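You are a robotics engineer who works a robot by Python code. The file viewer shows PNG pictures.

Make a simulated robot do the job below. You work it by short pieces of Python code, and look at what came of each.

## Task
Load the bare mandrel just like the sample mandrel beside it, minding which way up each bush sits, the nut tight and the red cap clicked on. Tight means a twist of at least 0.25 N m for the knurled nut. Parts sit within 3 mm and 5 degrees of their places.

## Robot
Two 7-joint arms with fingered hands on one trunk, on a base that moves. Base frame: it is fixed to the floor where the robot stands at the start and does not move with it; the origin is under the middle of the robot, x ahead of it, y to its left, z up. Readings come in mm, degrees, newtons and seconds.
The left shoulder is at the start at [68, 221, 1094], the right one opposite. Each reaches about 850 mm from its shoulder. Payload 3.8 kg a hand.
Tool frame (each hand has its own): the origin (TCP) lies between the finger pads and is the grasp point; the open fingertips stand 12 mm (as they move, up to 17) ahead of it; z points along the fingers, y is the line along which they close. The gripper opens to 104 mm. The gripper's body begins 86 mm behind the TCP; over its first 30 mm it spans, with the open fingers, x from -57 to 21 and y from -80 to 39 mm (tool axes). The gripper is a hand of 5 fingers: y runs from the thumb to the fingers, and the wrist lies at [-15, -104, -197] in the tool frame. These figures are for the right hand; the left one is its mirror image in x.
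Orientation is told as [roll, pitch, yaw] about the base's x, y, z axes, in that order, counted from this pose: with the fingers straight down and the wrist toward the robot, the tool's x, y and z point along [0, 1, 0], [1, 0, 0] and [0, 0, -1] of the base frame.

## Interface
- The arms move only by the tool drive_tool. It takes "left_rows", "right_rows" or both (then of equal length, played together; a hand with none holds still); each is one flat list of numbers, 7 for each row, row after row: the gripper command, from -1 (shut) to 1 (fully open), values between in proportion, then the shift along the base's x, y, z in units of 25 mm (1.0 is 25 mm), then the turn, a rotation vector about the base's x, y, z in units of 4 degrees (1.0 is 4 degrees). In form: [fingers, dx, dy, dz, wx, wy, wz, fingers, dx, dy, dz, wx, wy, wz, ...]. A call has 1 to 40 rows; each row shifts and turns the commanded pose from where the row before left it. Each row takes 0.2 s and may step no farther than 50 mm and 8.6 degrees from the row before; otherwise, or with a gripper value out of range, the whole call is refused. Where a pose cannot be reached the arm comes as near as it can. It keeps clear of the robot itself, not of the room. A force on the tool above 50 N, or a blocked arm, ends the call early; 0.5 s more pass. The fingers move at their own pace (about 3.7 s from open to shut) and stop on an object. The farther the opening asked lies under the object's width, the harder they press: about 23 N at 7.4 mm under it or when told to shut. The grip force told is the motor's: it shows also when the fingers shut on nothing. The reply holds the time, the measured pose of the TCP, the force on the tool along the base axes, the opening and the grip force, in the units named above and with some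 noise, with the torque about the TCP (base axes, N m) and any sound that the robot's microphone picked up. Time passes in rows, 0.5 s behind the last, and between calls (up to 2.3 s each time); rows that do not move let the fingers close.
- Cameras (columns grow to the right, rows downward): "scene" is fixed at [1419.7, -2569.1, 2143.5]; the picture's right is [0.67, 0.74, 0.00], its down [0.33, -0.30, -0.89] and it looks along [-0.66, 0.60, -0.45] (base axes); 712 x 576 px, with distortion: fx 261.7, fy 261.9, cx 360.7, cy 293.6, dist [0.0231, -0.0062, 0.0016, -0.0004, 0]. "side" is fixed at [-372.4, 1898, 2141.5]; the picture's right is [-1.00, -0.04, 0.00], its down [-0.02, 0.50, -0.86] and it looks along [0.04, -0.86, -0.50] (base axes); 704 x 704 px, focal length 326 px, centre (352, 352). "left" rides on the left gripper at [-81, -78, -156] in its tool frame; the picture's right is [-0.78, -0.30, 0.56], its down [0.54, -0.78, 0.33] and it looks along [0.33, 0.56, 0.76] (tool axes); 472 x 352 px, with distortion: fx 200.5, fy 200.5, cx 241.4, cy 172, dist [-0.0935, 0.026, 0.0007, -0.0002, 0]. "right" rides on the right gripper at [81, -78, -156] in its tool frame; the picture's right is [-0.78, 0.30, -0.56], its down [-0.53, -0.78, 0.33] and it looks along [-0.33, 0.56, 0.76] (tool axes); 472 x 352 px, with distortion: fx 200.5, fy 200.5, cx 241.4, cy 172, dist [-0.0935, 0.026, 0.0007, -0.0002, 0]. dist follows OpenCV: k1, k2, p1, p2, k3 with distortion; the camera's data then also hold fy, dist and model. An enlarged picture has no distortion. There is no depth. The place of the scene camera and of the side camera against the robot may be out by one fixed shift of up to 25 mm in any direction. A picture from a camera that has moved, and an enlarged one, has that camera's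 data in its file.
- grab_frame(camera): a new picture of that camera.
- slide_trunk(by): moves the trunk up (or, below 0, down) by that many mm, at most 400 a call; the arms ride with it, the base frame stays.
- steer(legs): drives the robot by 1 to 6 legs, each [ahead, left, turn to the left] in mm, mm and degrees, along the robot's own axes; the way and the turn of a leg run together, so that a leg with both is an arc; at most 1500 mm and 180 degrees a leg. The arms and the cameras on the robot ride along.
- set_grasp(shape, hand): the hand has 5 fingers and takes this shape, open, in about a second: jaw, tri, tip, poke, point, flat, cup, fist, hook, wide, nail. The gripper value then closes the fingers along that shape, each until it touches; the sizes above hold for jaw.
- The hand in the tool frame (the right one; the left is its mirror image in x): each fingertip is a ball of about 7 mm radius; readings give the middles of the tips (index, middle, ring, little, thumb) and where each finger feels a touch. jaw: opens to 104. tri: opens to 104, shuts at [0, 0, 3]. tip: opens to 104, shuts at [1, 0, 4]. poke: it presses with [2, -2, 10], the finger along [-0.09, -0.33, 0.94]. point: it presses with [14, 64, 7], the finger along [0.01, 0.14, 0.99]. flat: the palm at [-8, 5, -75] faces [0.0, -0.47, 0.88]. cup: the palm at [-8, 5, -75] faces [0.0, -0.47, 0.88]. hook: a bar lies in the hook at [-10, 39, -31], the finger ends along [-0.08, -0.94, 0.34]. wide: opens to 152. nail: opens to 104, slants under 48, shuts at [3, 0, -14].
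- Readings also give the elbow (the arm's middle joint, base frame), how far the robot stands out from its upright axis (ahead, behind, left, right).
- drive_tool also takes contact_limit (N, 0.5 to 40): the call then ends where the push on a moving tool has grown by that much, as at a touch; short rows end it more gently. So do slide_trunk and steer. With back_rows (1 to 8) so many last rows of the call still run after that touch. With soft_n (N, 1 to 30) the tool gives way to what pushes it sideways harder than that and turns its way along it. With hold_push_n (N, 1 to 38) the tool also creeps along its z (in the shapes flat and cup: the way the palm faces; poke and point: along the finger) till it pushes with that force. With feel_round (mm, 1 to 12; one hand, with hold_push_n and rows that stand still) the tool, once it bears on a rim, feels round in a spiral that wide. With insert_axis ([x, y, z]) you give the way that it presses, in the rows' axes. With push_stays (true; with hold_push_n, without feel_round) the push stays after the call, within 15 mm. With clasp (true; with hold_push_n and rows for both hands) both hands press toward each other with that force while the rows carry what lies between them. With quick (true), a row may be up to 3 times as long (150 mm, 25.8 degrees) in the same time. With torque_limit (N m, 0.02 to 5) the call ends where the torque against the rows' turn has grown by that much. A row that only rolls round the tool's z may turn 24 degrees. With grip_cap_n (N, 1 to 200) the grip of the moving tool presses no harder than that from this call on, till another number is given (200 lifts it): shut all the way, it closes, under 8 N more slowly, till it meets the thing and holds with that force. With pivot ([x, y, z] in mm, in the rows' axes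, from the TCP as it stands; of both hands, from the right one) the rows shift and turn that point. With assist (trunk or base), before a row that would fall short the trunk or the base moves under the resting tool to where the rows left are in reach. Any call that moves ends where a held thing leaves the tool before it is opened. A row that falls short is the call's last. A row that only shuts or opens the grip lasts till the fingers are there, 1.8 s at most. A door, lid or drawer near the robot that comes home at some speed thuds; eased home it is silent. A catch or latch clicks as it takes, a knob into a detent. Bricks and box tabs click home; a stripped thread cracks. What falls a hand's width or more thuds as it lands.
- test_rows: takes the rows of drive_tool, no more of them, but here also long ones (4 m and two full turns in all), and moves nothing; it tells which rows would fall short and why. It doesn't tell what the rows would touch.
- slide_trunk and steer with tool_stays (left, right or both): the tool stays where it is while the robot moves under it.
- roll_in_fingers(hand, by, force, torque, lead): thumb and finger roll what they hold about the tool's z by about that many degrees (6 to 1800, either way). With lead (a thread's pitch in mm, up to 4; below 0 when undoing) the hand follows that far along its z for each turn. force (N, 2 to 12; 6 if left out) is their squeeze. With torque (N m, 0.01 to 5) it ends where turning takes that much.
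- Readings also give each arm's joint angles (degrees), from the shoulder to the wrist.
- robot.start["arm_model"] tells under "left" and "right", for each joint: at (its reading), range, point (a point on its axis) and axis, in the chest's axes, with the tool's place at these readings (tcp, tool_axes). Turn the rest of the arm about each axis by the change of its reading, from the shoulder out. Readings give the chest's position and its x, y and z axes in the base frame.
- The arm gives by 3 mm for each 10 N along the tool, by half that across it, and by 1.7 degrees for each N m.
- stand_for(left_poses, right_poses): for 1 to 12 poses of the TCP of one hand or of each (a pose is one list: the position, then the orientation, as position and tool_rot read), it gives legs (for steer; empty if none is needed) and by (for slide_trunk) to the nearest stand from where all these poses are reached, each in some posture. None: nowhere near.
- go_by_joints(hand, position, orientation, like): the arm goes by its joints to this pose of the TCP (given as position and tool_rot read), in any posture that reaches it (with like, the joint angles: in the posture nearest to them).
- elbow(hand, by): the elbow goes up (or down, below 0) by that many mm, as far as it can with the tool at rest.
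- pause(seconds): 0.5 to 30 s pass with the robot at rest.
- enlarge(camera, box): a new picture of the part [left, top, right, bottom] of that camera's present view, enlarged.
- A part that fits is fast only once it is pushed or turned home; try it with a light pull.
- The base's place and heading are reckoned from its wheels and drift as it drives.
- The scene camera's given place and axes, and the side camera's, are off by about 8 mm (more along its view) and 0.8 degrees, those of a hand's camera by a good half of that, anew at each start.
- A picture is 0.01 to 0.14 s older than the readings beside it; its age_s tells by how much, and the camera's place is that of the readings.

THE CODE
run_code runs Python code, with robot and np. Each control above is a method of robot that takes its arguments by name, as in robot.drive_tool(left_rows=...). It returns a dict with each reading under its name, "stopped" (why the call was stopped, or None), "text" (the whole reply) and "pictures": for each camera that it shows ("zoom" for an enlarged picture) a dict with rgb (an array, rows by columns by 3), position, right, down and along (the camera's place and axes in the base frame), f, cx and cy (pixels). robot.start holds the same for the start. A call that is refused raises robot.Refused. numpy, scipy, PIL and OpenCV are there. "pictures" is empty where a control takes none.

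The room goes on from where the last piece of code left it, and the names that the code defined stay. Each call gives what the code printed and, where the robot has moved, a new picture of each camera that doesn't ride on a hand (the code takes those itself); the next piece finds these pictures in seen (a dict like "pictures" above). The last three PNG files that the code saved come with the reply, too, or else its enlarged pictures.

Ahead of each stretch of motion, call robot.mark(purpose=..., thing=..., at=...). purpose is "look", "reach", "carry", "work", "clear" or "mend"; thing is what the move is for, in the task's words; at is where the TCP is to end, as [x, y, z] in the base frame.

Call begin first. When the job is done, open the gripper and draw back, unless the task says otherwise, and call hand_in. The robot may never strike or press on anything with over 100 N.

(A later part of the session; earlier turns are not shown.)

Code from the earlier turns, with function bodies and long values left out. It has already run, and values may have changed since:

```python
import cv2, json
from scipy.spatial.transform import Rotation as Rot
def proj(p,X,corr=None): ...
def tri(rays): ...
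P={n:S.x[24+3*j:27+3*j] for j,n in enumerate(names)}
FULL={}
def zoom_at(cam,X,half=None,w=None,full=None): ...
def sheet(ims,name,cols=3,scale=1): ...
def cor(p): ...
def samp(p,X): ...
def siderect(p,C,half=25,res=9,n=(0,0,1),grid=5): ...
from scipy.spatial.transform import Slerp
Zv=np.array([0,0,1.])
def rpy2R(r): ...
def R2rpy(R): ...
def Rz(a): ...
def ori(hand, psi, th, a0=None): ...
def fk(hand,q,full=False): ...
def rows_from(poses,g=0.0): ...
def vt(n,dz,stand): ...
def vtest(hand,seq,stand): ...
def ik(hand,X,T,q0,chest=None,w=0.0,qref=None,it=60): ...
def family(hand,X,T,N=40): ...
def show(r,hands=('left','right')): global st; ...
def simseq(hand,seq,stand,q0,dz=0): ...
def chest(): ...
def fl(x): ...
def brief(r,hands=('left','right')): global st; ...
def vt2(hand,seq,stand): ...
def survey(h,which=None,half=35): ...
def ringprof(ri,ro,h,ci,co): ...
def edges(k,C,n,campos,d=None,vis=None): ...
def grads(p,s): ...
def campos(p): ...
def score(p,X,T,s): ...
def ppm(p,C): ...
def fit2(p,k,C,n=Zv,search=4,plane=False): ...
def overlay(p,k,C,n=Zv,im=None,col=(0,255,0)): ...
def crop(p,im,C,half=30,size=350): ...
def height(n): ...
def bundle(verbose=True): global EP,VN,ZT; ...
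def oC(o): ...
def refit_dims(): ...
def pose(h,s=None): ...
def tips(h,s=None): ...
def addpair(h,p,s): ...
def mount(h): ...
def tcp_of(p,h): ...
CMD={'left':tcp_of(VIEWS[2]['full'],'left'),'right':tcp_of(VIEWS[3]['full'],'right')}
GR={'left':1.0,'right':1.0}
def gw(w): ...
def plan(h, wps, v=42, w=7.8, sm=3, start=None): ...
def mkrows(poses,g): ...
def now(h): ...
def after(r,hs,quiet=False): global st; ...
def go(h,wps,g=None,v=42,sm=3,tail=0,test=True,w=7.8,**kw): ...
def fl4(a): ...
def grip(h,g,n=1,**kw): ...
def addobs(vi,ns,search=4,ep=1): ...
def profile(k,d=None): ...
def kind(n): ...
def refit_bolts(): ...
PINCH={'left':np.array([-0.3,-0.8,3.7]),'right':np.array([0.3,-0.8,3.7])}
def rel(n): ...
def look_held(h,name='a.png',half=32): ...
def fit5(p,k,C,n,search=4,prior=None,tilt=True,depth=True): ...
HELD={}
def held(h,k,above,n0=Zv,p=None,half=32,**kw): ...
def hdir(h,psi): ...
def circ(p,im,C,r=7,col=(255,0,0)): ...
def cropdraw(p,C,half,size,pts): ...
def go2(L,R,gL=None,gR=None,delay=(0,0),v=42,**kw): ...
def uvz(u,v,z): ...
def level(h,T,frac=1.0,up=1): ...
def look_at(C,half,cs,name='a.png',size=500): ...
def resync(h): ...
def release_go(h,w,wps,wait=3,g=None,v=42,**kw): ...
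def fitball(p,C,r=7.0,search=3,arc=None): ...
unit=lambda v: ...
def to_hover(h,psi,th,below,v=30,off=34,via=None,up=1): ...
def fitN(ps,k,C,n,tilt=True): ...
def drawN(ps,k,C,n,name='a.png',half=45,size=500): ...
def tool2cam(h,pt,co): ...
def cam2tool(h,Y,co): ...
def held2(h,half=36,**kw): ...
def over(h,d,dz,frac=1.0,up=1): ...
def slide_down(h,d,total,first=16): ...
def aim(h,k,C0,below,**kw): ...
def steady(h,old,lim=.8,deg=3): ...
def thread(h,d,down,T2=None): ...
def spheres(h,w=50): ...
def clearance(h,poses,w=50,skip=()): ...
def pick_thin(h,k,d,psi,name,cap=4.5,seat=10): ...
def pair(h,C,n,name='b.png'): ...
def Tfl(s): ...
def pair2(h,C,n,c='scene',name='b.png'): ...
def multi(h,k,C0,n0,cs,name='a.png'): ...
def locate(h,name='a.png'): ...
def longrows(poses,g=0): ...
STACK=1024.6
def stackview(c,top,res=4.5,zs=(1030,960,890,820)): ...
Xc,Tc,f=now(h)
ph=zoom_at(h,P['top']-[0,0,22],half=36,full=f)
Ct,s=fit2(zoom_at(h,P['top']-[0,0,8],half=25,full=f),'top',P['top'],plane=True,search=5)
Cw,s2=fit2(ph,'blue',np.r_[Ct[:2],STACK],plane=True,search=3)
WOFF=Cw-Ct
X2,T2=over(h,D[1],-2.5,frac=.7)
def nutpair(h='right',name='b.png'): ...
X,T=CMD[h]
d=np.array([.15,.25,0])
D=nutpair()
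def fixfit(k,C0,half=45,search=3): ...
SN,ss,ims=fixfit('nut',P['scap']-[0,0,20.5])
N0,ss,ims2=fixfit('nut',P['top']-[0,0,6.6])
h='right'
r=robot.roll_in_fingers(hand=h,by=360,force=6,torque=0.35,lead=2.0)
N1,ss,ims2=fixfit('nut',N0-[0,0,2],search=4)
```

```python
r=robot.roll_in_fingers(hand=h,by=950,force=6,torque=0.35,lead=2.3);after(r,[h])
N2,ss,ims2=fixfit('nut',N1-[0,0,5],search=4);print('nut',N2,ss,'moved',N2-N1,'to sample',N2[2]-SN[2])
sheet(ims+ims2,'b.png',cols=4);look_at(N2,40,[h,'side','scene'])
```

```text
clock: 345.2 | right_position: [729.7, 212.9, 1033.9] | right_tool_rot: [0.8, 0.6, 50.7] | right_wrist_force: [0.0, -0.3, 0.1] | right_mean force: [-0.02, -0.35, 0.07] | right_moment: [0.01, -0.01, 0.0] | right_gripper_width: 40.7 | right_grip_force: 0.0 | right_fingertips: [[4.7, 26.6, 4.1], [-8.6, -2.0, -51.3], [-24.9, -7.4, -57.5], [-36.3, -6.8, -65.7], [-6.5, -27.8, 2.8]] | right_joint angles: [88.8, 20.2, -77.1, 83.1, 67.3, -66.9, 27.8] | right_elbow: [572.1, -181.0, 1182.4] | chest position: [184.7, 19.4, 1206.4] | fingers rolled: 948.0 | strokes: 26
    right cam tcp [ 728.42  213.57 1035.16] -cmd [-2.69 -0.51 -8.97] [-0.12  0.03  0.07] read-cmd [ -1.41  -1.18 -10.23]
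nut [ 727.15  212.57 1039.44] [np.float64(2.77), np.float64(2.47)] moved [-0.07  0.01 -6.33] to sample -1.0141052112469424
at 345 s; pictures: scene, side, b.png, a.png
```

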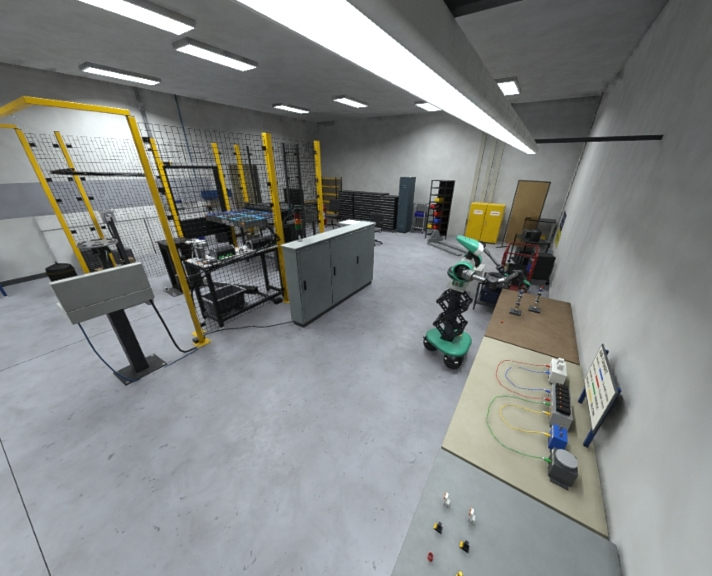

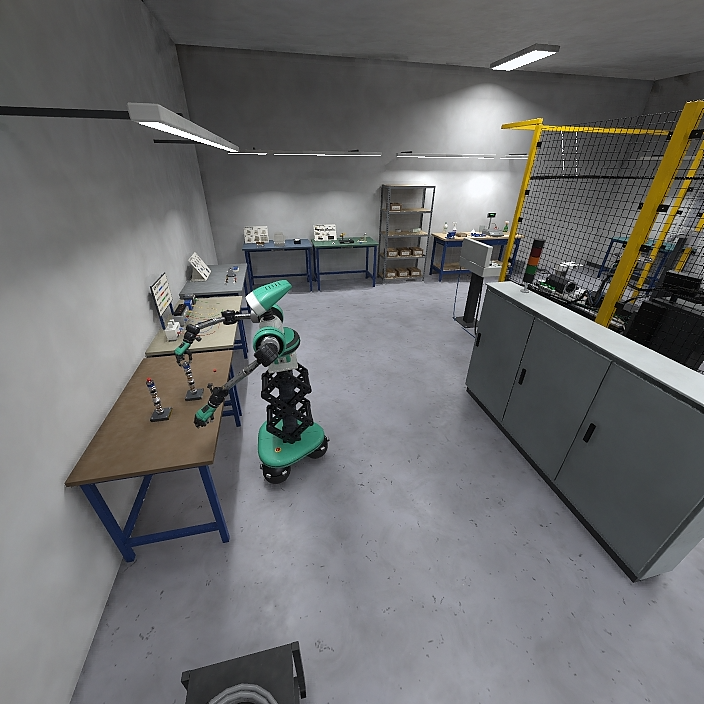

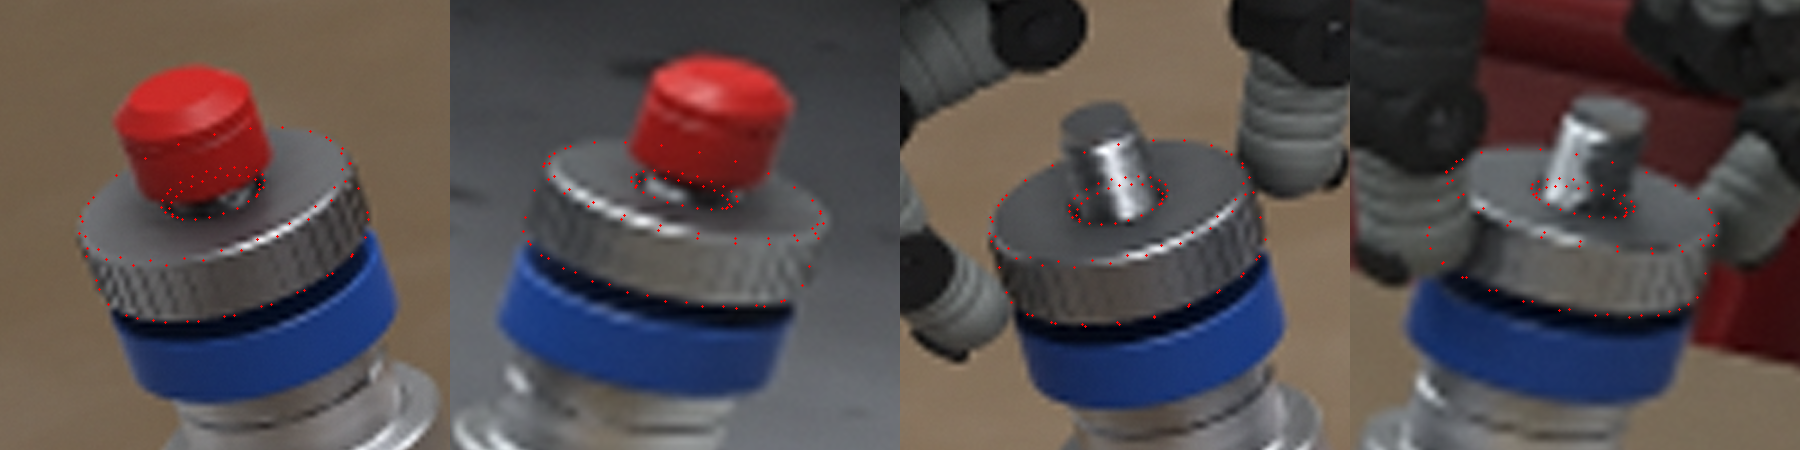

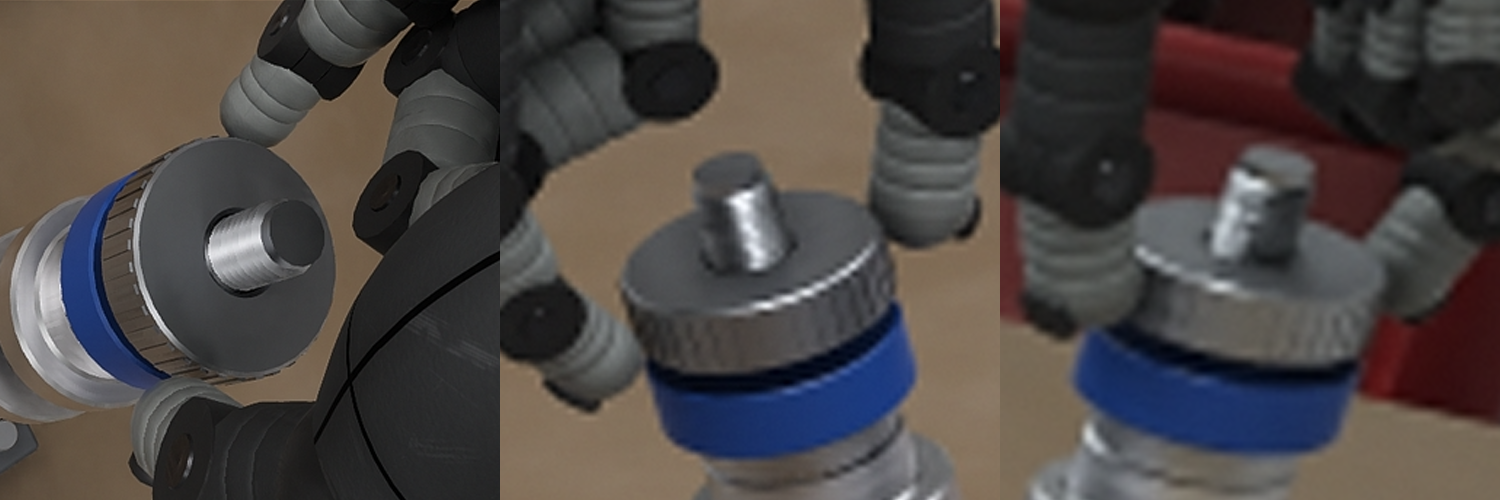

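```python
print(r['text'].split('chest axes')[1], r['stopped'])
for nm in ('scap','top'):
    W,ss,_=fixfit('blue',np.r_[P[nm][:2],STACK],search=1);print(nm,W,ss)
ims3=[]
for c in ('side','scene'):
    for nm in ('scap','top'):
        C=np.r_[P[nm][:2],1028];acc=[np.asarray(siderect(zoom_at(c,C,half=40,full=FULL[c]),C,half=28,res=8,grid=0),float) for _ in range(4)]
        im=np.mean(acc,0);im=(255*(im/255)**.6).astype(np.uint8)
        for z in range(-25,26,5): cv2.line(im,(0,int((28-z)*8)),(25,int((28-z)*8)),(0,255,0),1)
        ims3.append(im)
sheet(ims3,'a.png',cols=4)
```

```text
: [[0.964, 0.2519, -0.0853], [-0.2528, 0.9675, -0.0001], [0.0825, 0.0217, 0.9964]]
fingers rolled: 948.0
strokes: 26 None
scap [ 837.82  418.06 1024.73] [np.float64(2.22), np.float64(2.75)]
top [ 727.11  212.96 1023.7 ] [np.float64(2.3), np.float64(2.78)]
at 345 s; pictures: a.png
```

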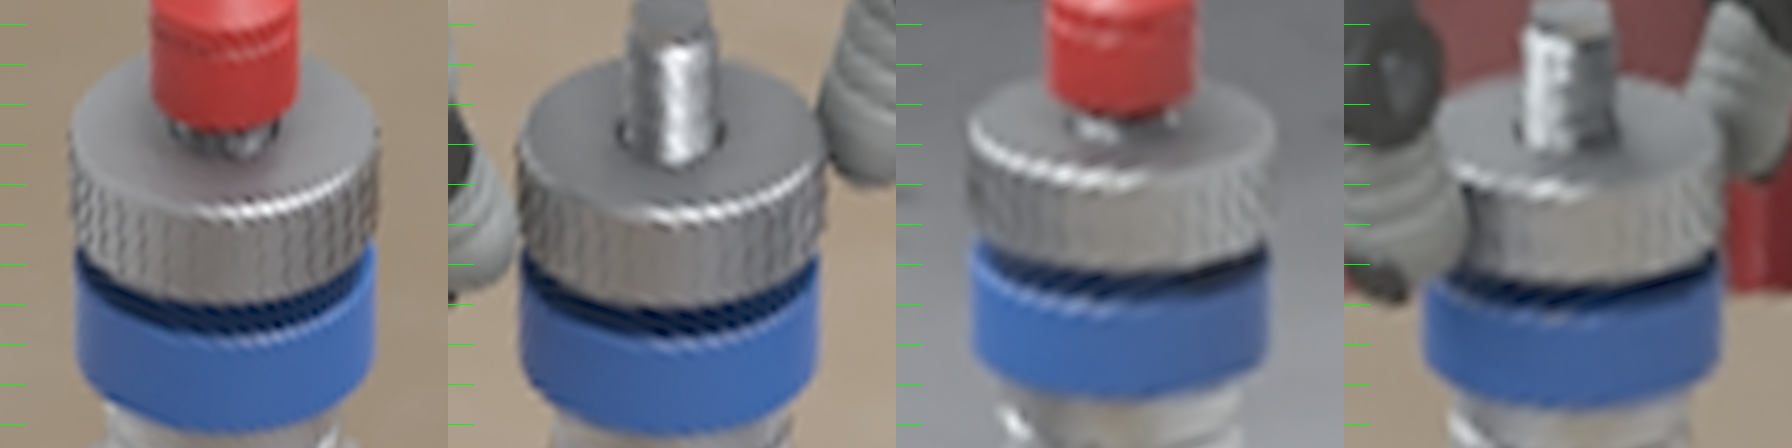

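```python
robot.mark(purpose='work',thing='knurled nut',at=fl(pose(h)[0]))
r=robot.roll_in_fingers(hand=h,by=180,force=8,torque=0.35,lead=2.0);after(r,[h])
N3,ss,ims2=fixfit('nut',N2,search=2);print('nut',N3,ss,'moved',N3-N2,'to sample',N3[2]-SN[2])
W,ss,_=fixfit('blue',np.r_[P['top'][:2],1023.5],search=1);print(W,ss)
look_at(N3,40,[h,'side','scene'])
```

```text
clock: 364.9 | right_position: [732.3, 220.2, 1033.6] | right_tool_rot: [-0.5, 1.0, -35.2] | right_wrist_force: [0.9, 0.0, -0.6] | right_mean force: [2.78, 1.76, 0.12] | right_moment: [-0.01, 0.01, 0.01] | right_gripper_width: 44.2 | right_grip_force: 0.1 | right_fingertips: [[-0.4, 27.7, 3.6], [-9.1, -3.6, -47.4], [-24.4, -6.3, -57.4], [-37.8, -7.7, -62.8], [0.3, -29.3, 1.8]] | right_joint angles: [81.4, -12.6, -60.3, 53.8, 21.2, -114.5, 94.1] | right_elbow: [522.4, -31.4, 1150.5] | chest position: [184.7, 19.5, 1206.6] | fingers rolled: 180.0 | strokes: 5
    right cam tcp [ 733.45  220.23 1031.87] -cmd [  2.34   6.15 -12.26] [ -1.49   0.38 -85.87] read-cmd [  1.19   6.12 -10.53]
nut [ 727.48  212.74 1039.38] [np.float64(1.66), np.float64(2.56)] moved [ 0.33  0.18 -0.06] to sample -1.0779307476122995
[ 727.3   213.38 1023.04] [np.float64(1.84), np.float64(2.72)]
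at 365 s; pictures: scene, side, a.png
```

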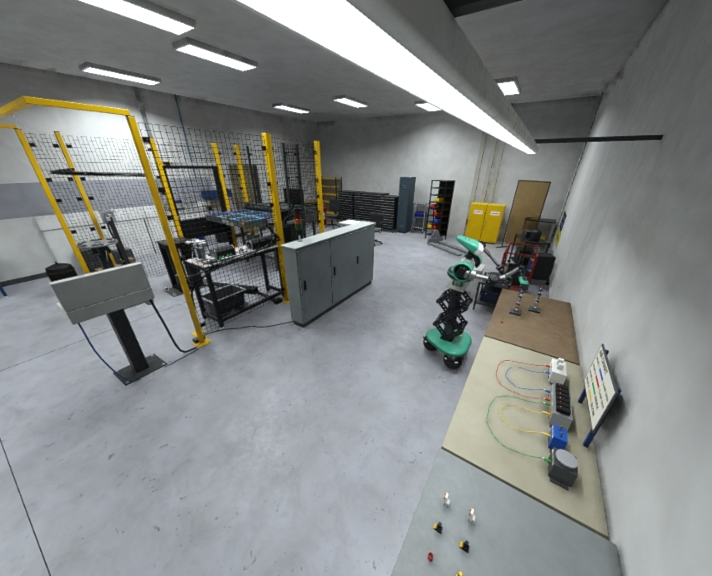

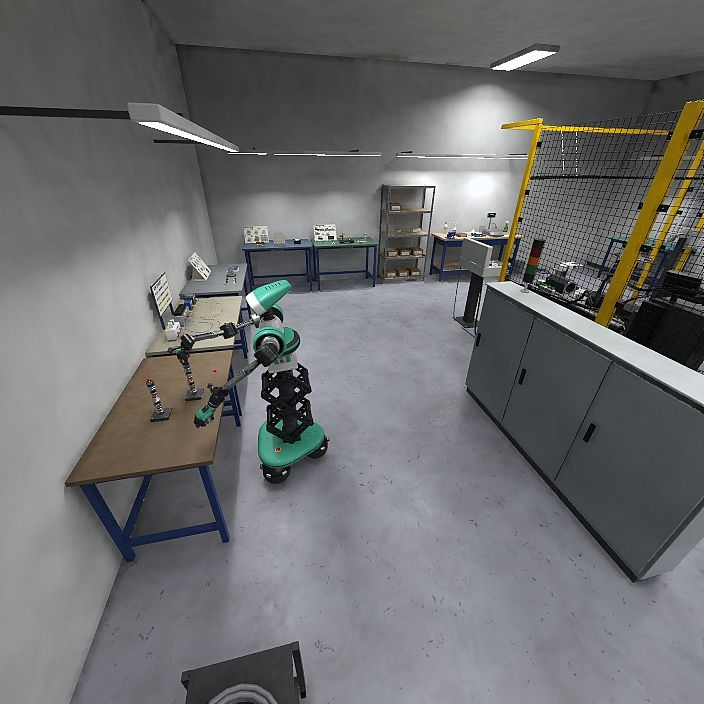

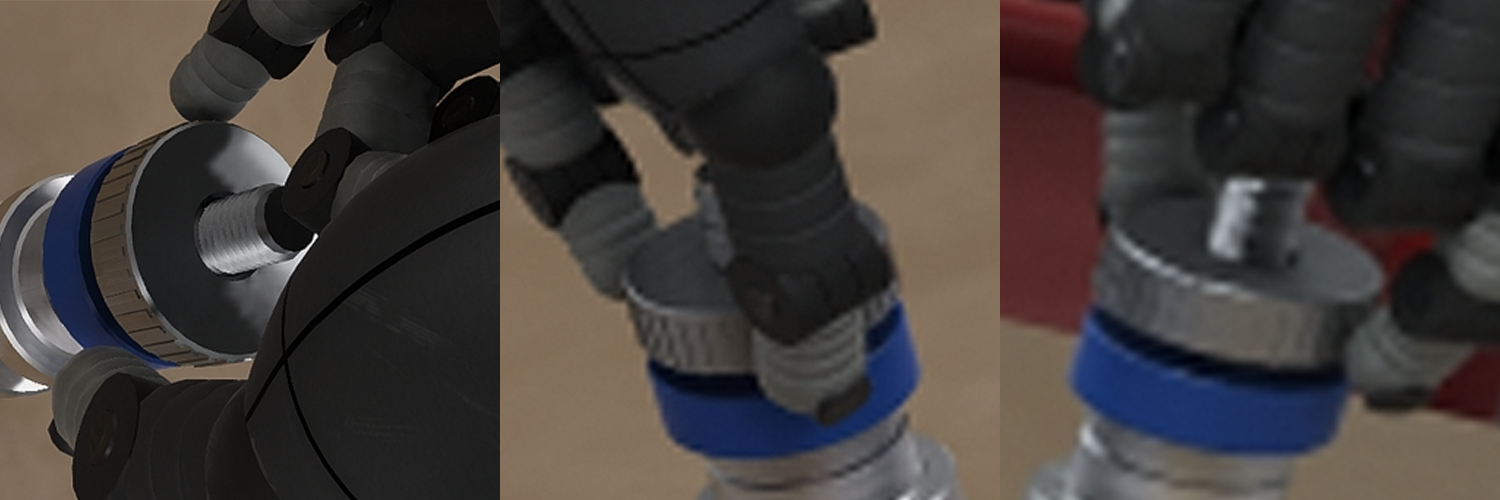

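```python
h='right';resync(h);X,T=CMD[h];GR[h]=gw(44)
NC=np.r_[P['top'][:2],1039.2-6]
def stackclear(poses,w=60):
    S=spheres(h,w);best=np.full(len(S),99.)
    for X_,T_ in poses:
        Q=X_+S[:,:3]@T_.T;rad=np.linalg.norm(Q[:,:2]-P['top'][:2],axis=1)
        c1=np.hypot(np.maximum(rad-20,0),np.maximum(Q[:,2]-1039.5,0))-S[:,3]
        c2=np.hypot(np.maximum(rad-6,0),np.maximum(Q[:,2]-1055,0))-S[:,3]
        best=np.minimum(best,np.minimum(c1,c2))
    return {i:round(float(b),1) for i,b in enumerate(best) if b<14}
for th in (0,30,45,55,65,80):
    T1=ori(h,90,th);print(th,stackclear([(NC-T1@PINCH[h],T1)],56),stackclear([(NC-T1@PINCH[h],T1)],36))
for th in (45,60):
    for ps in (80,95,110):
        seq=[(X,T)]+[(NC-ori(h,p_,th)@PINCH[h],ori(h,p_,th)) for p_ in (ps,ps-20,ps-40,ps-60)]
        print(th,ps,robot.test_rows(right_rows=longrows(seq))['text'].split('\n')[0][:200])
print([(j['range']) for j in robot.start['arm_model']['right']['joints']] if 'joints' in robot.start['arm_model']['right'] else robot.start['arm_model']['right'])
```

```text
0 {0: 8.6, 1: 5.6, 10: 6.9} {0: -1.4, 1: -4.4, 2: 10.4, 3: 8.8, 10: 6.9}
30 {0: 8.5, 1: 5.5, 10: 8.4} {0: -1.5, 1: -4.5, 2: 10.1, 3: 8.1, 10: 8.4}
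45 {0: 8.5, 1: 5.5, 10: 6.5} {0: -1.5, 1: -4.5, 2: 10.1, 3: 7.8, 10: 6.5}
55 {0: 8.5, 1: 5.5, 10: 6.5} {0: -1.5, 1: -4.5, 2: 10.2, 3: 7.9, 10: 6.5}
65 {0: 8.5, 1: 5.5, 10: 7.3} {0: -1.5, 1: -4.5, 2: 10.5, 3: 8.3, 10: 7.3}
80 {0: 8.5, 1: 5.5, 10: 6.8} {0: -1.5, 1: -4.5, 2: 11.0, 3: 8.8, 10: 6.8}
45 80 every row is in reach
45 95 every row is in reach
45 110 every row is in reach
60 80 every row is in reach
60 95 every row is in reach
60 110 every row is in reach
{'at': [130.96, 28.32, -67.09, 91.09, -96.76, 109.23, -119.7], 'range': [[-66.0, 170.0], [-23.0, 147.0], [-147.0, 147.0], [2.0, 144.0], [-164.0, 164.0], [-115.0, 115.0], [-172.0, 172.0]], 'point': [[39.7, -152.2, 0.2], [39.7, -221.2, 0.2], [97.9, -262.7, 50.8], [236.0, -335.7, 185.9], [262.2, -263.3, 263.1], [276.0, -80.5, 390.1], [317.3, -80.5, 353.8]], 'axis': [[0.0, -1.0, -0.0001], [0.6557, 0.0001, -0.755], [0.6646, -0.4745, 0.5772], [-0.7434, -0.3428, 0.5743], [0.062, 0.8197, 0.5695], [-0.5738, 0.4961, -0.6516], [0.7507, 0.0004, -0.6607]], 'slides': [False, False, False, False, False, False, False], 'tcp': [418.1, -65.4, 218.0], 'tool_axes': [[0.0002, 1.0, 0.0008], [0.9794, -0.0004, 0.2019], [0.2019, 0.0007, -0.9794]]}
at 365 s; pictures: scene, side
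```

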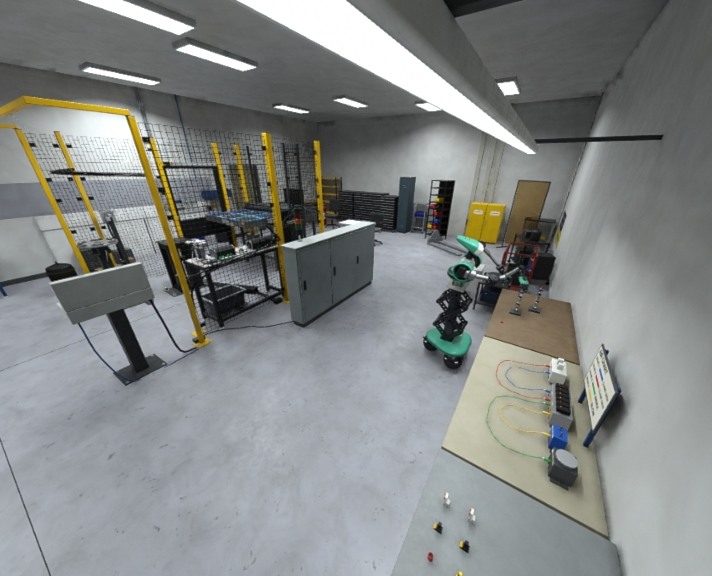

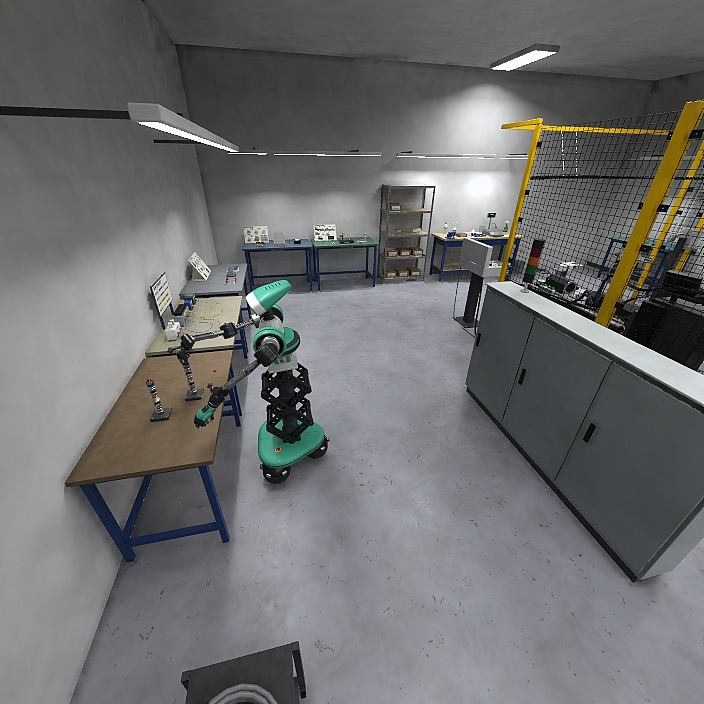

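```python
S=spheres(h,44);Q=X+S[:,:3]@T.T;ims3=[]
Xc,Tc,f=now(h)
for c in (h,'side','scene'):
    p=zoom_at(c,NC+[0,0,15],half=60,full=FULL[c] if c!=h else f);im=cv2.resize(p['rgb'],None,fx=600/p['rgb'].shape[0],fy=600/p['rgb'].shape[0]).copy();s=600/p['rgb'].shape[0]
    im=(255*(im/255.)**.7).astype(np.uint8)
    for i in (0,1,2,3,7,8,10,11,12):
        uv=proj(p,Q[i],cor(p))[0]*s;cv2.circle(im,tuple(int(x) for x in uv),int(S[i,3]*ppm(p,Q[i])*s),(0,255,0),1);cv2.putText(im,str(i),tuple(int(x) for x in uv),0,.5,(255,255,0),1)
    ims3.append(im[:,(im.shape[1]-600)//2:][:,:600])
sheet(ims3,'a.png')
T1=ori(h,82,60);X1=NC+[0,0,1.5]-T1@PINCH[h]
Tm=Slerp([0,1],Rot.from_matrix([T,T1]))(.5).as_matrix();Xm=NC-Tm@PINCH[h]-6*Tm[:,2]+[0,0,2]
wps=[(X+[0,0,3],None,2),(Xm,Tm),(X1,T1)]
print(stackclear(plan(h,wps),58),len(plan(h,wps)))
```

```text
{0: 9.2, 1: 5.3, 10: 1.8, 11: 11.4} 15
at 365 s; pictures: a.png
```

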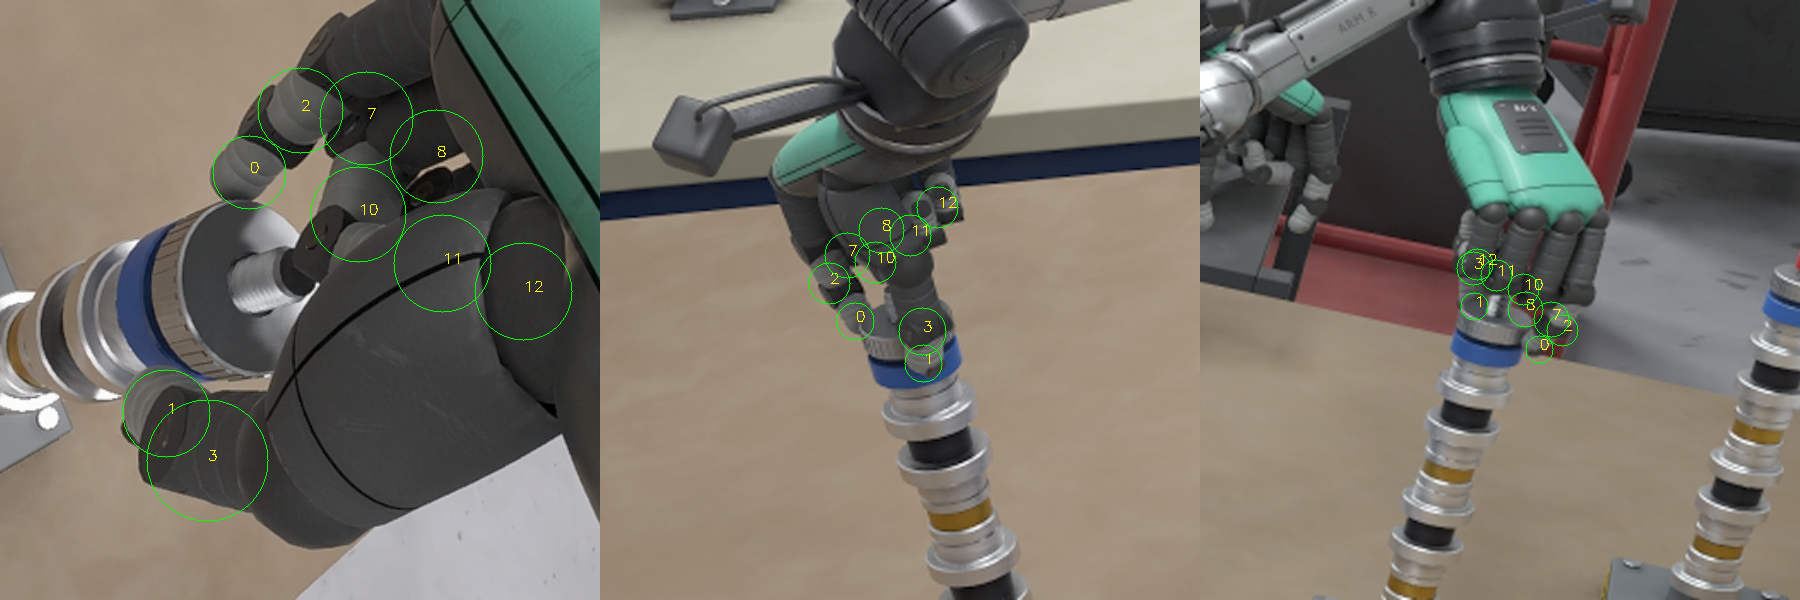

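```python
PSL=82;T1=ori(h,PSL,60);hd=hdir(h,PSL);X1=NC+[0,0,.8]-T1@PINCH[h]-3*hd
Tm=Slerp([0,1],Rot.from_matrix([T,T1]))(.75).as_matrix();Xm=NC-Tm@PINCH[h]-12*Tm[:,2]
wps=[(X+[-1,-2,7],None,3),(Xm,Tm),(X1,T1)]
print(stackclear(plan(h,wps),56))
robot.mark(purpose='reach',thing='knurled nut',at=fl(X1))
r=go(h,wps,g=gw(55),sm=2)
Xc,Tc,f=now(h);p=zoom_at(h,NC,half=36,full=f);C,n,s=fit5(p,'nut',NC+[0,0,6],Zv,tilt=False,search=6)
ps=zoom_at('side',NC,half=45,full=FULL['side'])
e=Xc+Tc@PINCH[h]-(C-[0,0,6]);print('nut',C,s,'pinch-centre',e,'along hd',e@hd,'along y',e@Tc[:,1])
sheet([crop(p,overlay(p,'nut',C),C-[0,0,6],34,500)],'b.png',cols=1);look_at(NC,45,[h,'side','scene'])
```

```text
{0: 8.6, 1: 3.2, 10: 1.8, 11: 11.4}
clock: 368.5 | right_position: [728.0, 205.8, 1033.8] | right_tool_rot: [60.0, -0.1, 7.3] | right_wrist_force: [-0.4, -1.1, 0.9] | right_moment: [0.02, -0.03, -0.02] | right_gripper_width: 53.4 | right_grip_force: 0.0 | right_fingertips: [[0.1, 33.1, 3.7], [-9.1, -3.6, -47.4], [-25.6, -6.6, -54.9], [-36.3, -8.8, -61.9], [0.1, -36.0, 1.6]] | right_joint angles: [53.1, 34.5, -54.1, 104.6, 40.0, -41.0, 90.6] | right_elbow: [514.1, -276.7, 1044.0] | right joints allow a turn about the tool's z of: [140.0, -160.0] | chest position: [184.6, 19.3, 1206.8]
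    right cam tcp [ 727.68  207.49 1033.75] -cmd [-1.47  0.1   0.8 ] [-0.06 -0.04 -0.06] read-cmd [-1.15 -1.59  0.86]
nut [ 727.06  212.3  1039.61] 3.2233073981036595 pinch-centre [-1.19 -2.45  1.18] along hd -2.2777605361480084 along y -1.4926257078630827
at 369 s; pictures: scene, side, b.png, a.png
```

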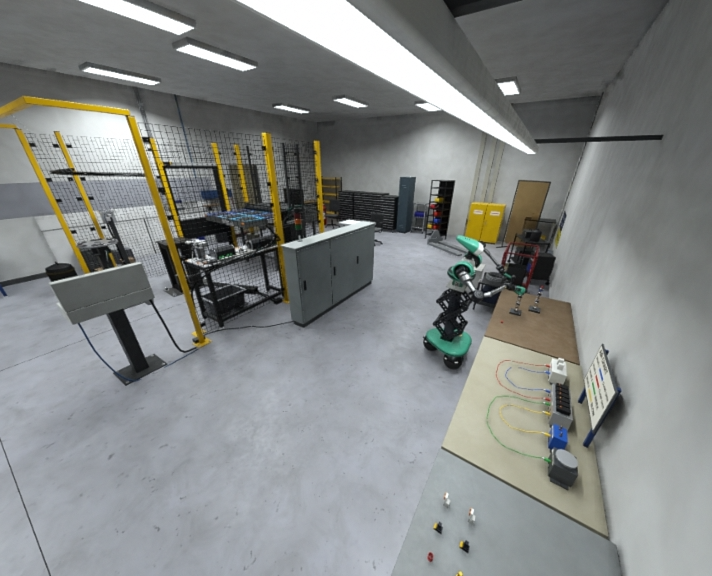

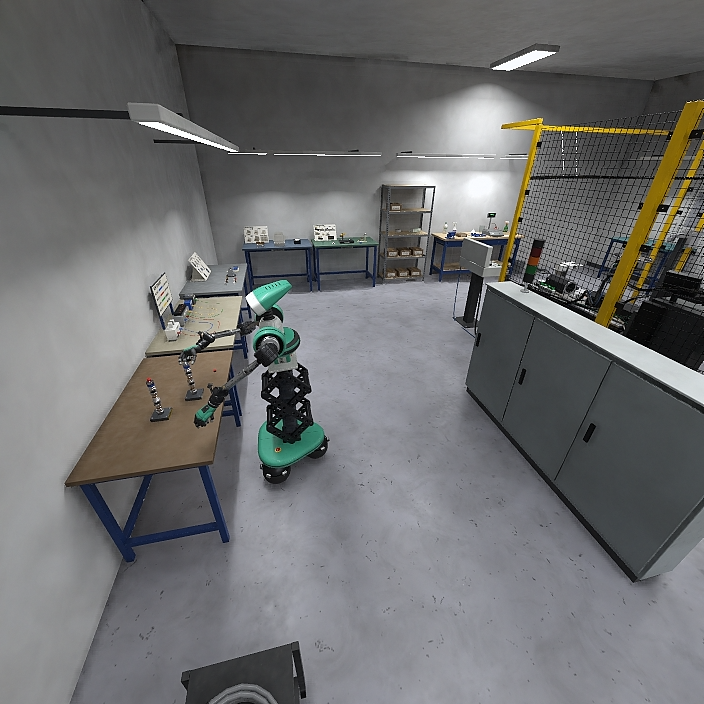

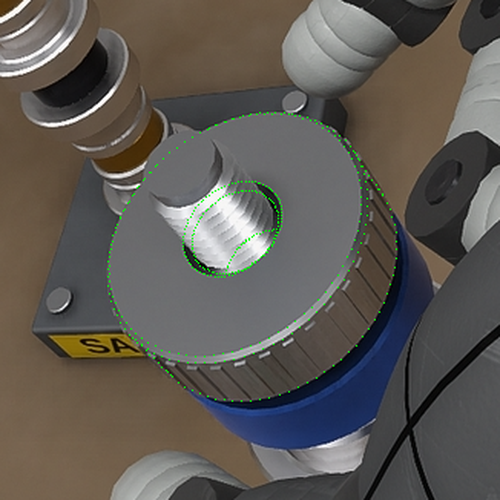

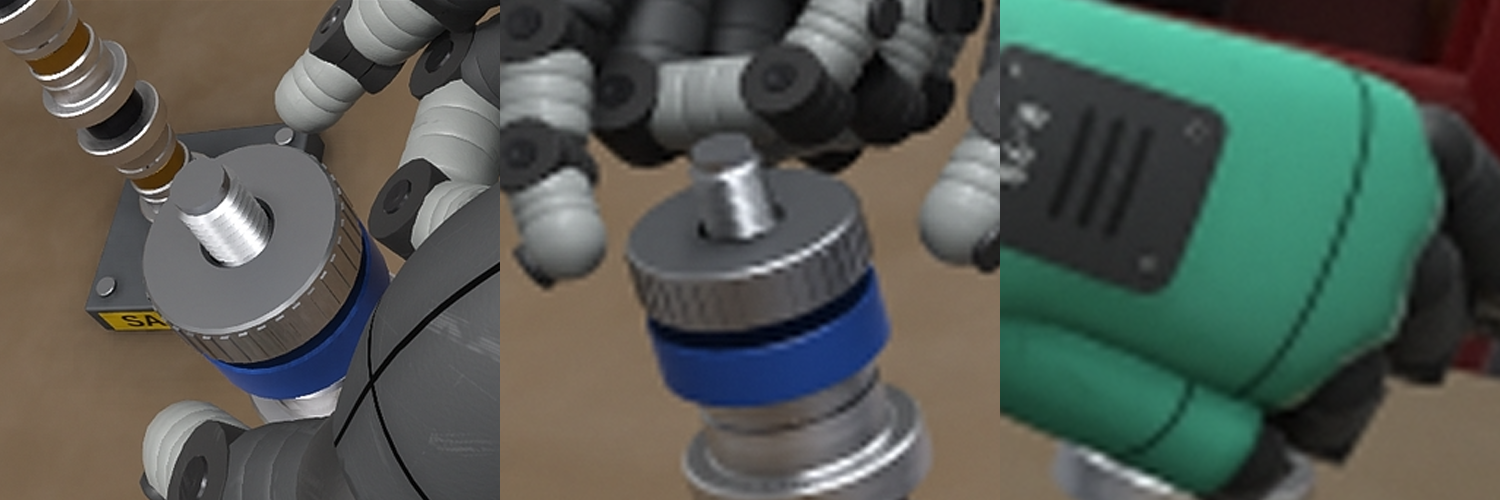

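```python
X,T=CMD[h];d=2.3*hd+1.9*T[:,1]+[0,0,-1.0]
r=go(h,[(X+d,None)],g=-1,v=2.5,sm=.5,tail=6,grip_cap_n=15)
def knurl(name='b.png',prev=None):
    # unrolled knurl in base azimuth, from the hand camera and side camera
    Xc,Tc,f=now(h);p=zoom_at(h,NC,half=30,full=f);C,n,s=fit5(p,'nut',NC+[0,0,6],Zv,tilt=False,search=5)
    e=Xc+Tc@PINCH[h]-(C-[0,0,6]);print('nut',C,round(s,2),'pinch-centre',e)
    az=np.radians(np.arange(150,300,.125));z=np.linspace(1,-22,120)
    G=C+np.stack([19.0*np.cos(az)[None]+0*z[:,None],19.0*np.sin(az)[None]+0*z[:,None],z[:,None]+0*az[None]],-1)
    im=samp(p,G).astype(np.uint8)
    return im,C-[0,0,6]-Xc
K0,piv=knurl();print(piv);sheet([K0],'b.png',cols=1);look_at(NC,45,[h,'side'])
```

```text
clock: 370.6 | right_position: [730.9, 210.8, 1032.3] | right_tool_rot: [59.8, 0.0, 7.3] | right_wrist_force: [-0.4, 1.8, -0.5] | right_mean force: [0.31, 0.79, -0.05] | right_moment: [-0.02, -0.01, 0.03] | right_gripper_width: 34.4 | right_grip_force: 6.6 | right_fingertips: [[0.2, 23.6, 4.7], [-9.5, -4.0, -54.7], [-24.9, -6.5, -62.9], [-36.0, -7.2, -68.1], [-0.5, -25.2, 3.5]] | right_touch: [[-0.3, 17.3, 2.4], -, -, -, [-0.1, -19.6, 2.2]] | right_joint angles: [53.3, 33.7, -54.3, 103.8, 39.8, -41.0, 90.5] | right_elbow: [511.1, -273.4, 1046.9] | right joints allow a turn about the tool's z of: [150.0, -150.0] | chest position: [184.7, 19.7, 1206.8]
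    right cam tcp [ 729.27  210.7  1032.72] -cmd [-1.47  0.79  0.78] [-0.01 -0.02 -0.08] read-cmd [0.16 0.89 0.36]
nut [ 727.25  211.61 1039.23] 3.05 pinch-centre [0.21 1.46 0.55]
[-2.02  0.91  0.5 ]
at 371 s; pictures: scene, side, b.png, a.png
```

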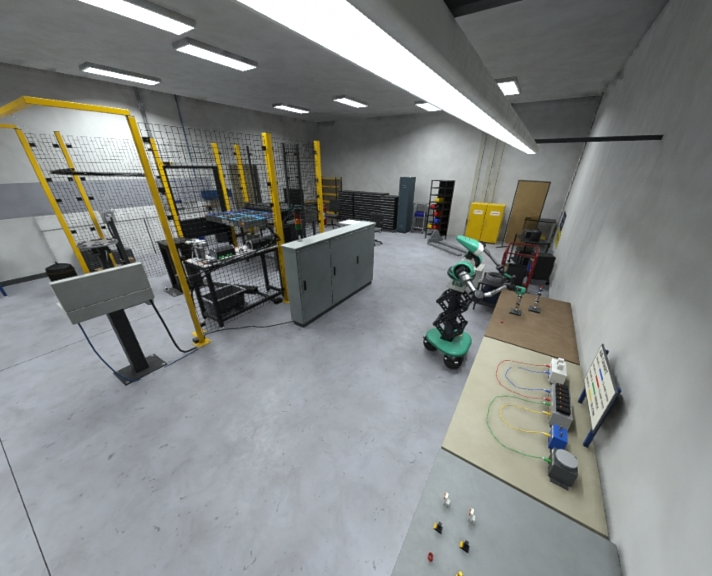

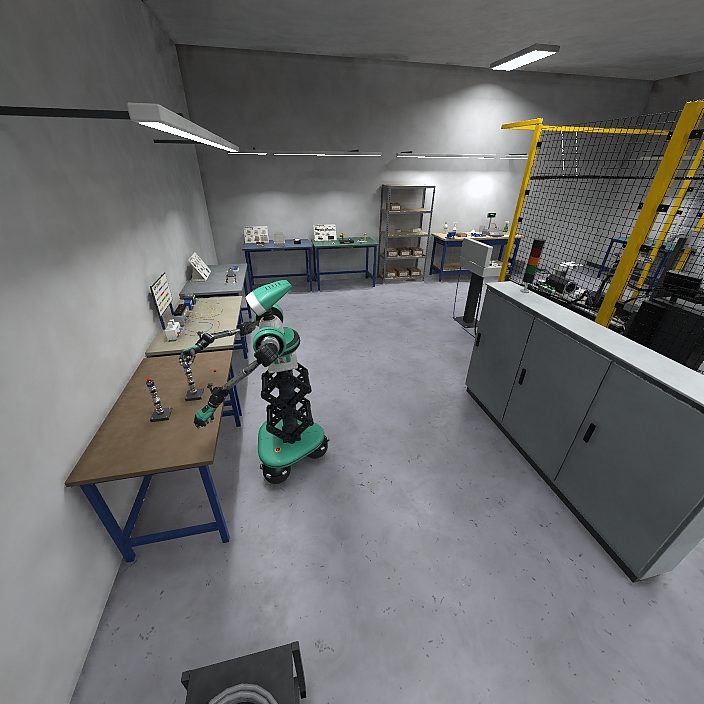

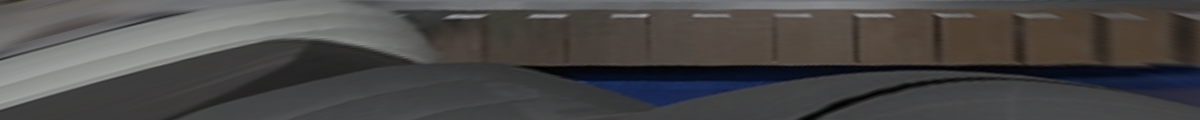

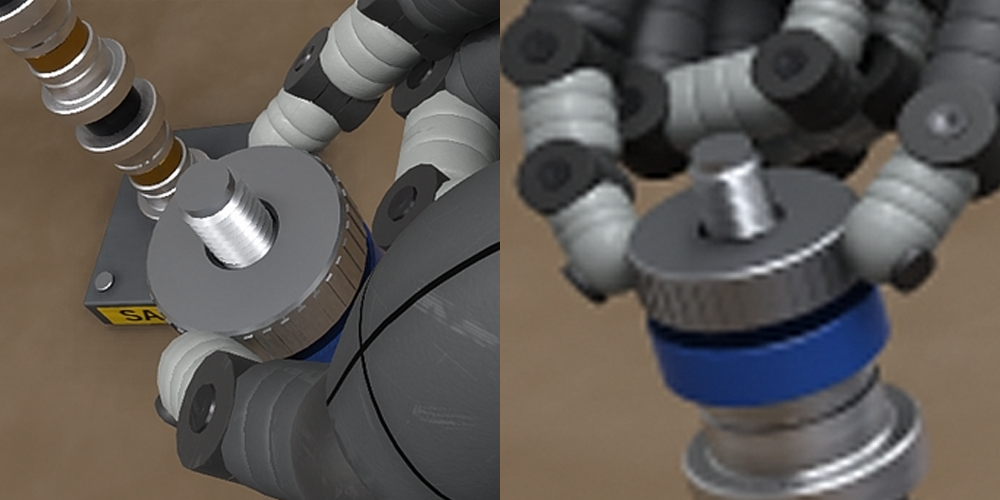

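```python
robot.mark(purpose='work',thing='knurled nut',at=fl(pose(h)[0]))
def twist(deg,lim,step=2.0,pre=2):
    n=int(round(deg/step));rows=[[-1,0,0,0,0,0,0]]*pre+[[-1,0,0,0,0,0,-step/4]]*n
    r=robot.drive_tool(right_rows=fl4(np.array(rows,float)),pivot=fl(piv),torque_limit=lim);after(r,[h]);resync(h);return r
r=twist(26,.38,pre=3)
K1,piv1=knurl();print(piv1);sheet([K0,K1],'b.png',cols=1);look_at(NC,45,[h,'side'])
```

```text
clock: 376.8 | right_position: [728.1, 209.3, 1032.8] | right_tool_rot: [59.9, 0.2, -18.1] | right_wrist_force: [-1.7, -0.7, -0.1] | right_moment: [-0.03, 0.0, 0.37] | right_gripper_width: 32.1 | right_grip_force: 15.0 | right_fingertips: [[0.2, 22.4, 3.8], [-8.9, -2.0, -59.6], [-25.3, -4.0, -65.5], [-37.1, -6.4, -69.8], [-0.8, -24.1, 1.4]] | right_touch: [[-0.4, 17.8, 3.3], -, -, -, [0.7, -18.3, 2.7]] | right_joint angles: [44.8, 22.5, -51.7, 111.5, 1.7, -66.6, 117.7] | right_elbow: [490.0, -221.9, 1003.4] | right joints allow a turn about the tool's z of: [110.0, -360.0] | chest position: [184.7, 19.4, 1206.0]
    right cam tcp [ 729.09  208.87 1034.1 ] -cmd [-1.65 -1.05  2.15] [ -0.08   0.2  -25.45] read-cmd [-2.64 -0.61  0.86]
nut [ 728.3   211.55 1040.48] 3.05 pinch-centre [0.17 0.23 0.67]
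[-0.79  2.68  0.39]
at 377 s; pictures: scene, side, b.png, a.png
```

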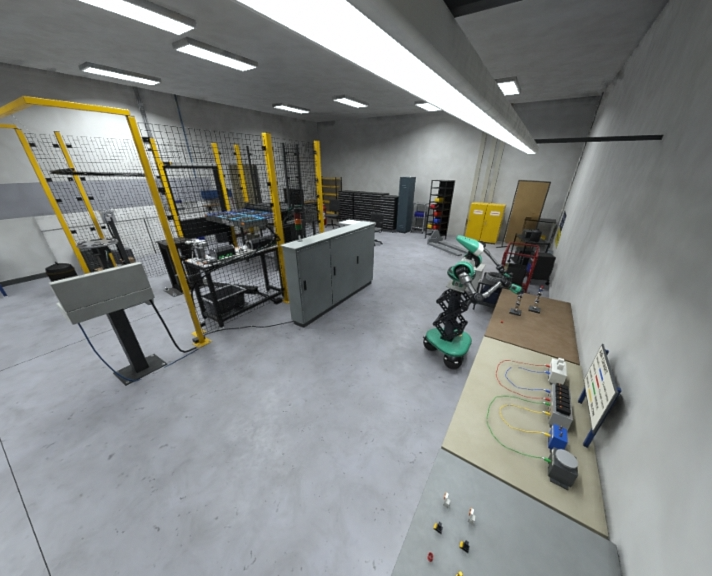

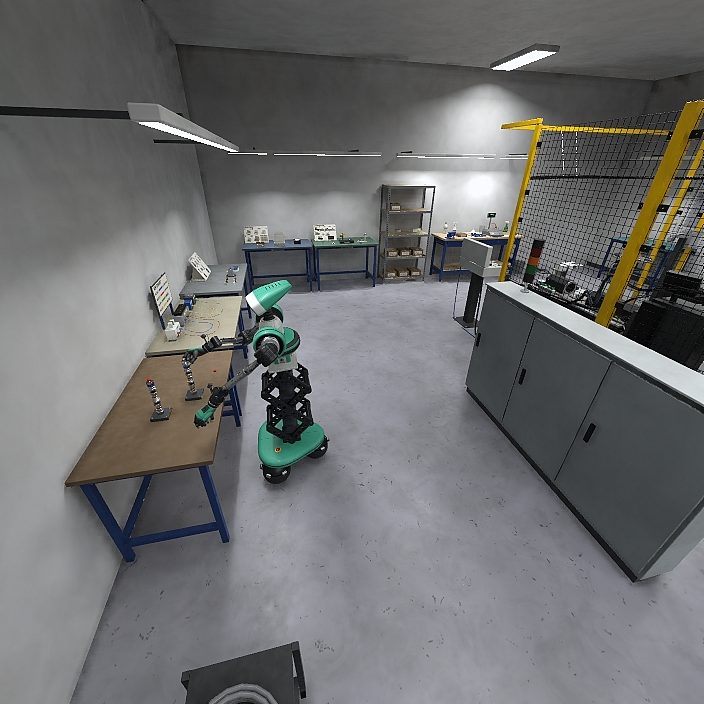

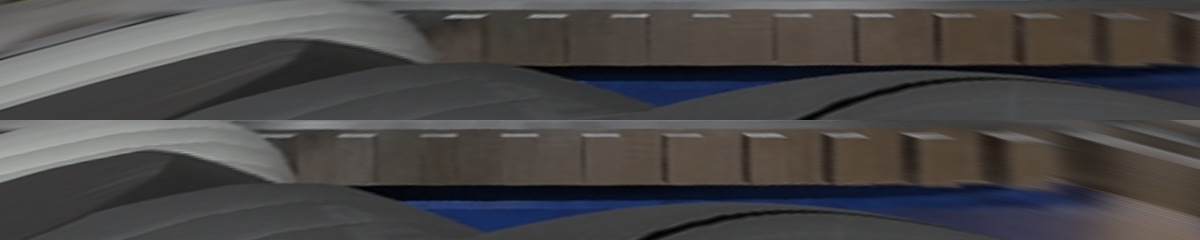

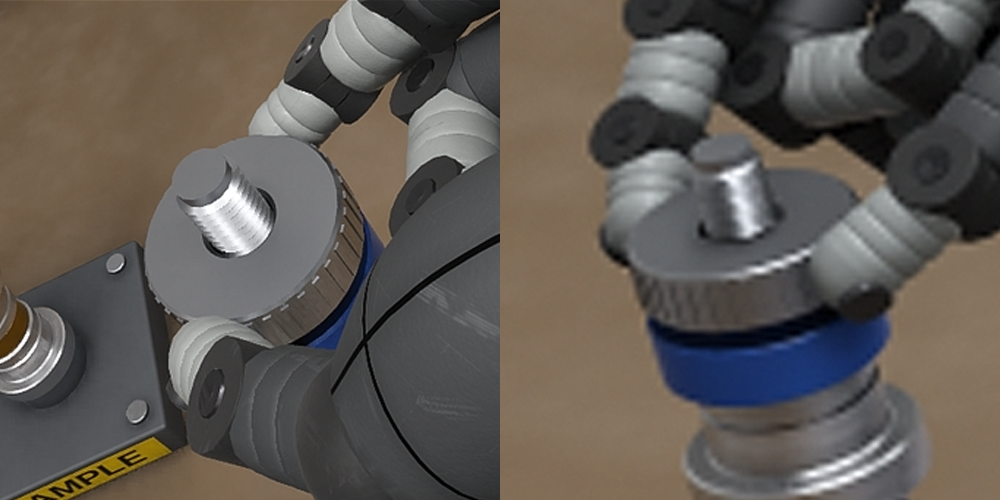

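```python
X,T=CMD[h];hd=unit(np.r_[T[:2,2],0])
Tc_=ori(h,92,0);Xc_=P['cap']+[0,0,-6.5]-Tc_@PINCH[h]
wps=[(X-30*hd+[0,0,4],None,14),(X-60*hd+[0,-15,0],None),(Xc_+[0,0,70],Tc_),(Xc_+[0,0,25],None,18)]
print(clearance(h,plan(h,wps),skip=('cap',)),stackclear(plan(h,wps),54))
robot.mark(purpose='clear',thing='knurled nut',at=fl(Xc_+[0,0,25]))
r=release_go(h,54,wps,wait=6,g=gw(36))
N4,ss,ims2=fixfit('nut',N3,search=2);print('nut',N4,ss,'to sample',N4[2]-SN[2])
W,ss,_=fixfit('blue',np.r_[P['top'][:2],1023.5],search=1);print(W,ss)
d=aim(h,'cap',P['cap'],6.5);look_at(P['cap']-[0,0,6],30,[h,'side','scene'])
```

```text
{'table': (24, 0), 'top': (13, 1)} {0: 8.7, 1: 3.3, 10: 7.8}
clock: 382.9 | right_position: [716.0, -85.4, 818.4] | right_tool_rot: [-0.1, -0.6, 17.1] | right_wrist_force: [0.2, -0.2, -1.2] | right_moment: [0.0, -0.01, 0.0] | right_gripper_width: 32.9 | right_grip_force: 0.0 | right_fingertips: [[-0.2, 25.3, 4.2], [-8.0, -2.6, -46.1], [-25.2, -6.9, -54.8], [-35.6, -7.7, -61.5], [-0.4, -26.0, 2.7]] | right_joint angles: [40.5, 63.2, -60.8, 113.3, 30.0, -55.3, 56.5] | right_elbow: [441.8, -399.8, 1084.9] | right joints allow a turn about the tool's z of: [130.0, -200.0] | chest position: [185.7, 19.0, 1207.5]
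    right cam tcp [715.54 -86.07 819.7 ] -cmd [ 0.45 -0.14 -0.49] [ 0.24 -0.59 -0.29] read-cmd [ 0.91  0.53 -1.79]
nut [ 727.26  212.54 1039.11] [np.float64(2.71), np.float64(2.92)] to sample -1.3441979588819777
[ 727.53  212.76 1023.52] [np.float64(2.44), np.float64(2.84)]
part [711.29 -83.69 799.48] vs map [-1.71  0.59  0.09] score 3.27 move [ -2.19   0.71 -25.  ]
at 383 s; pictures: scene, side, b.png, a.png
```

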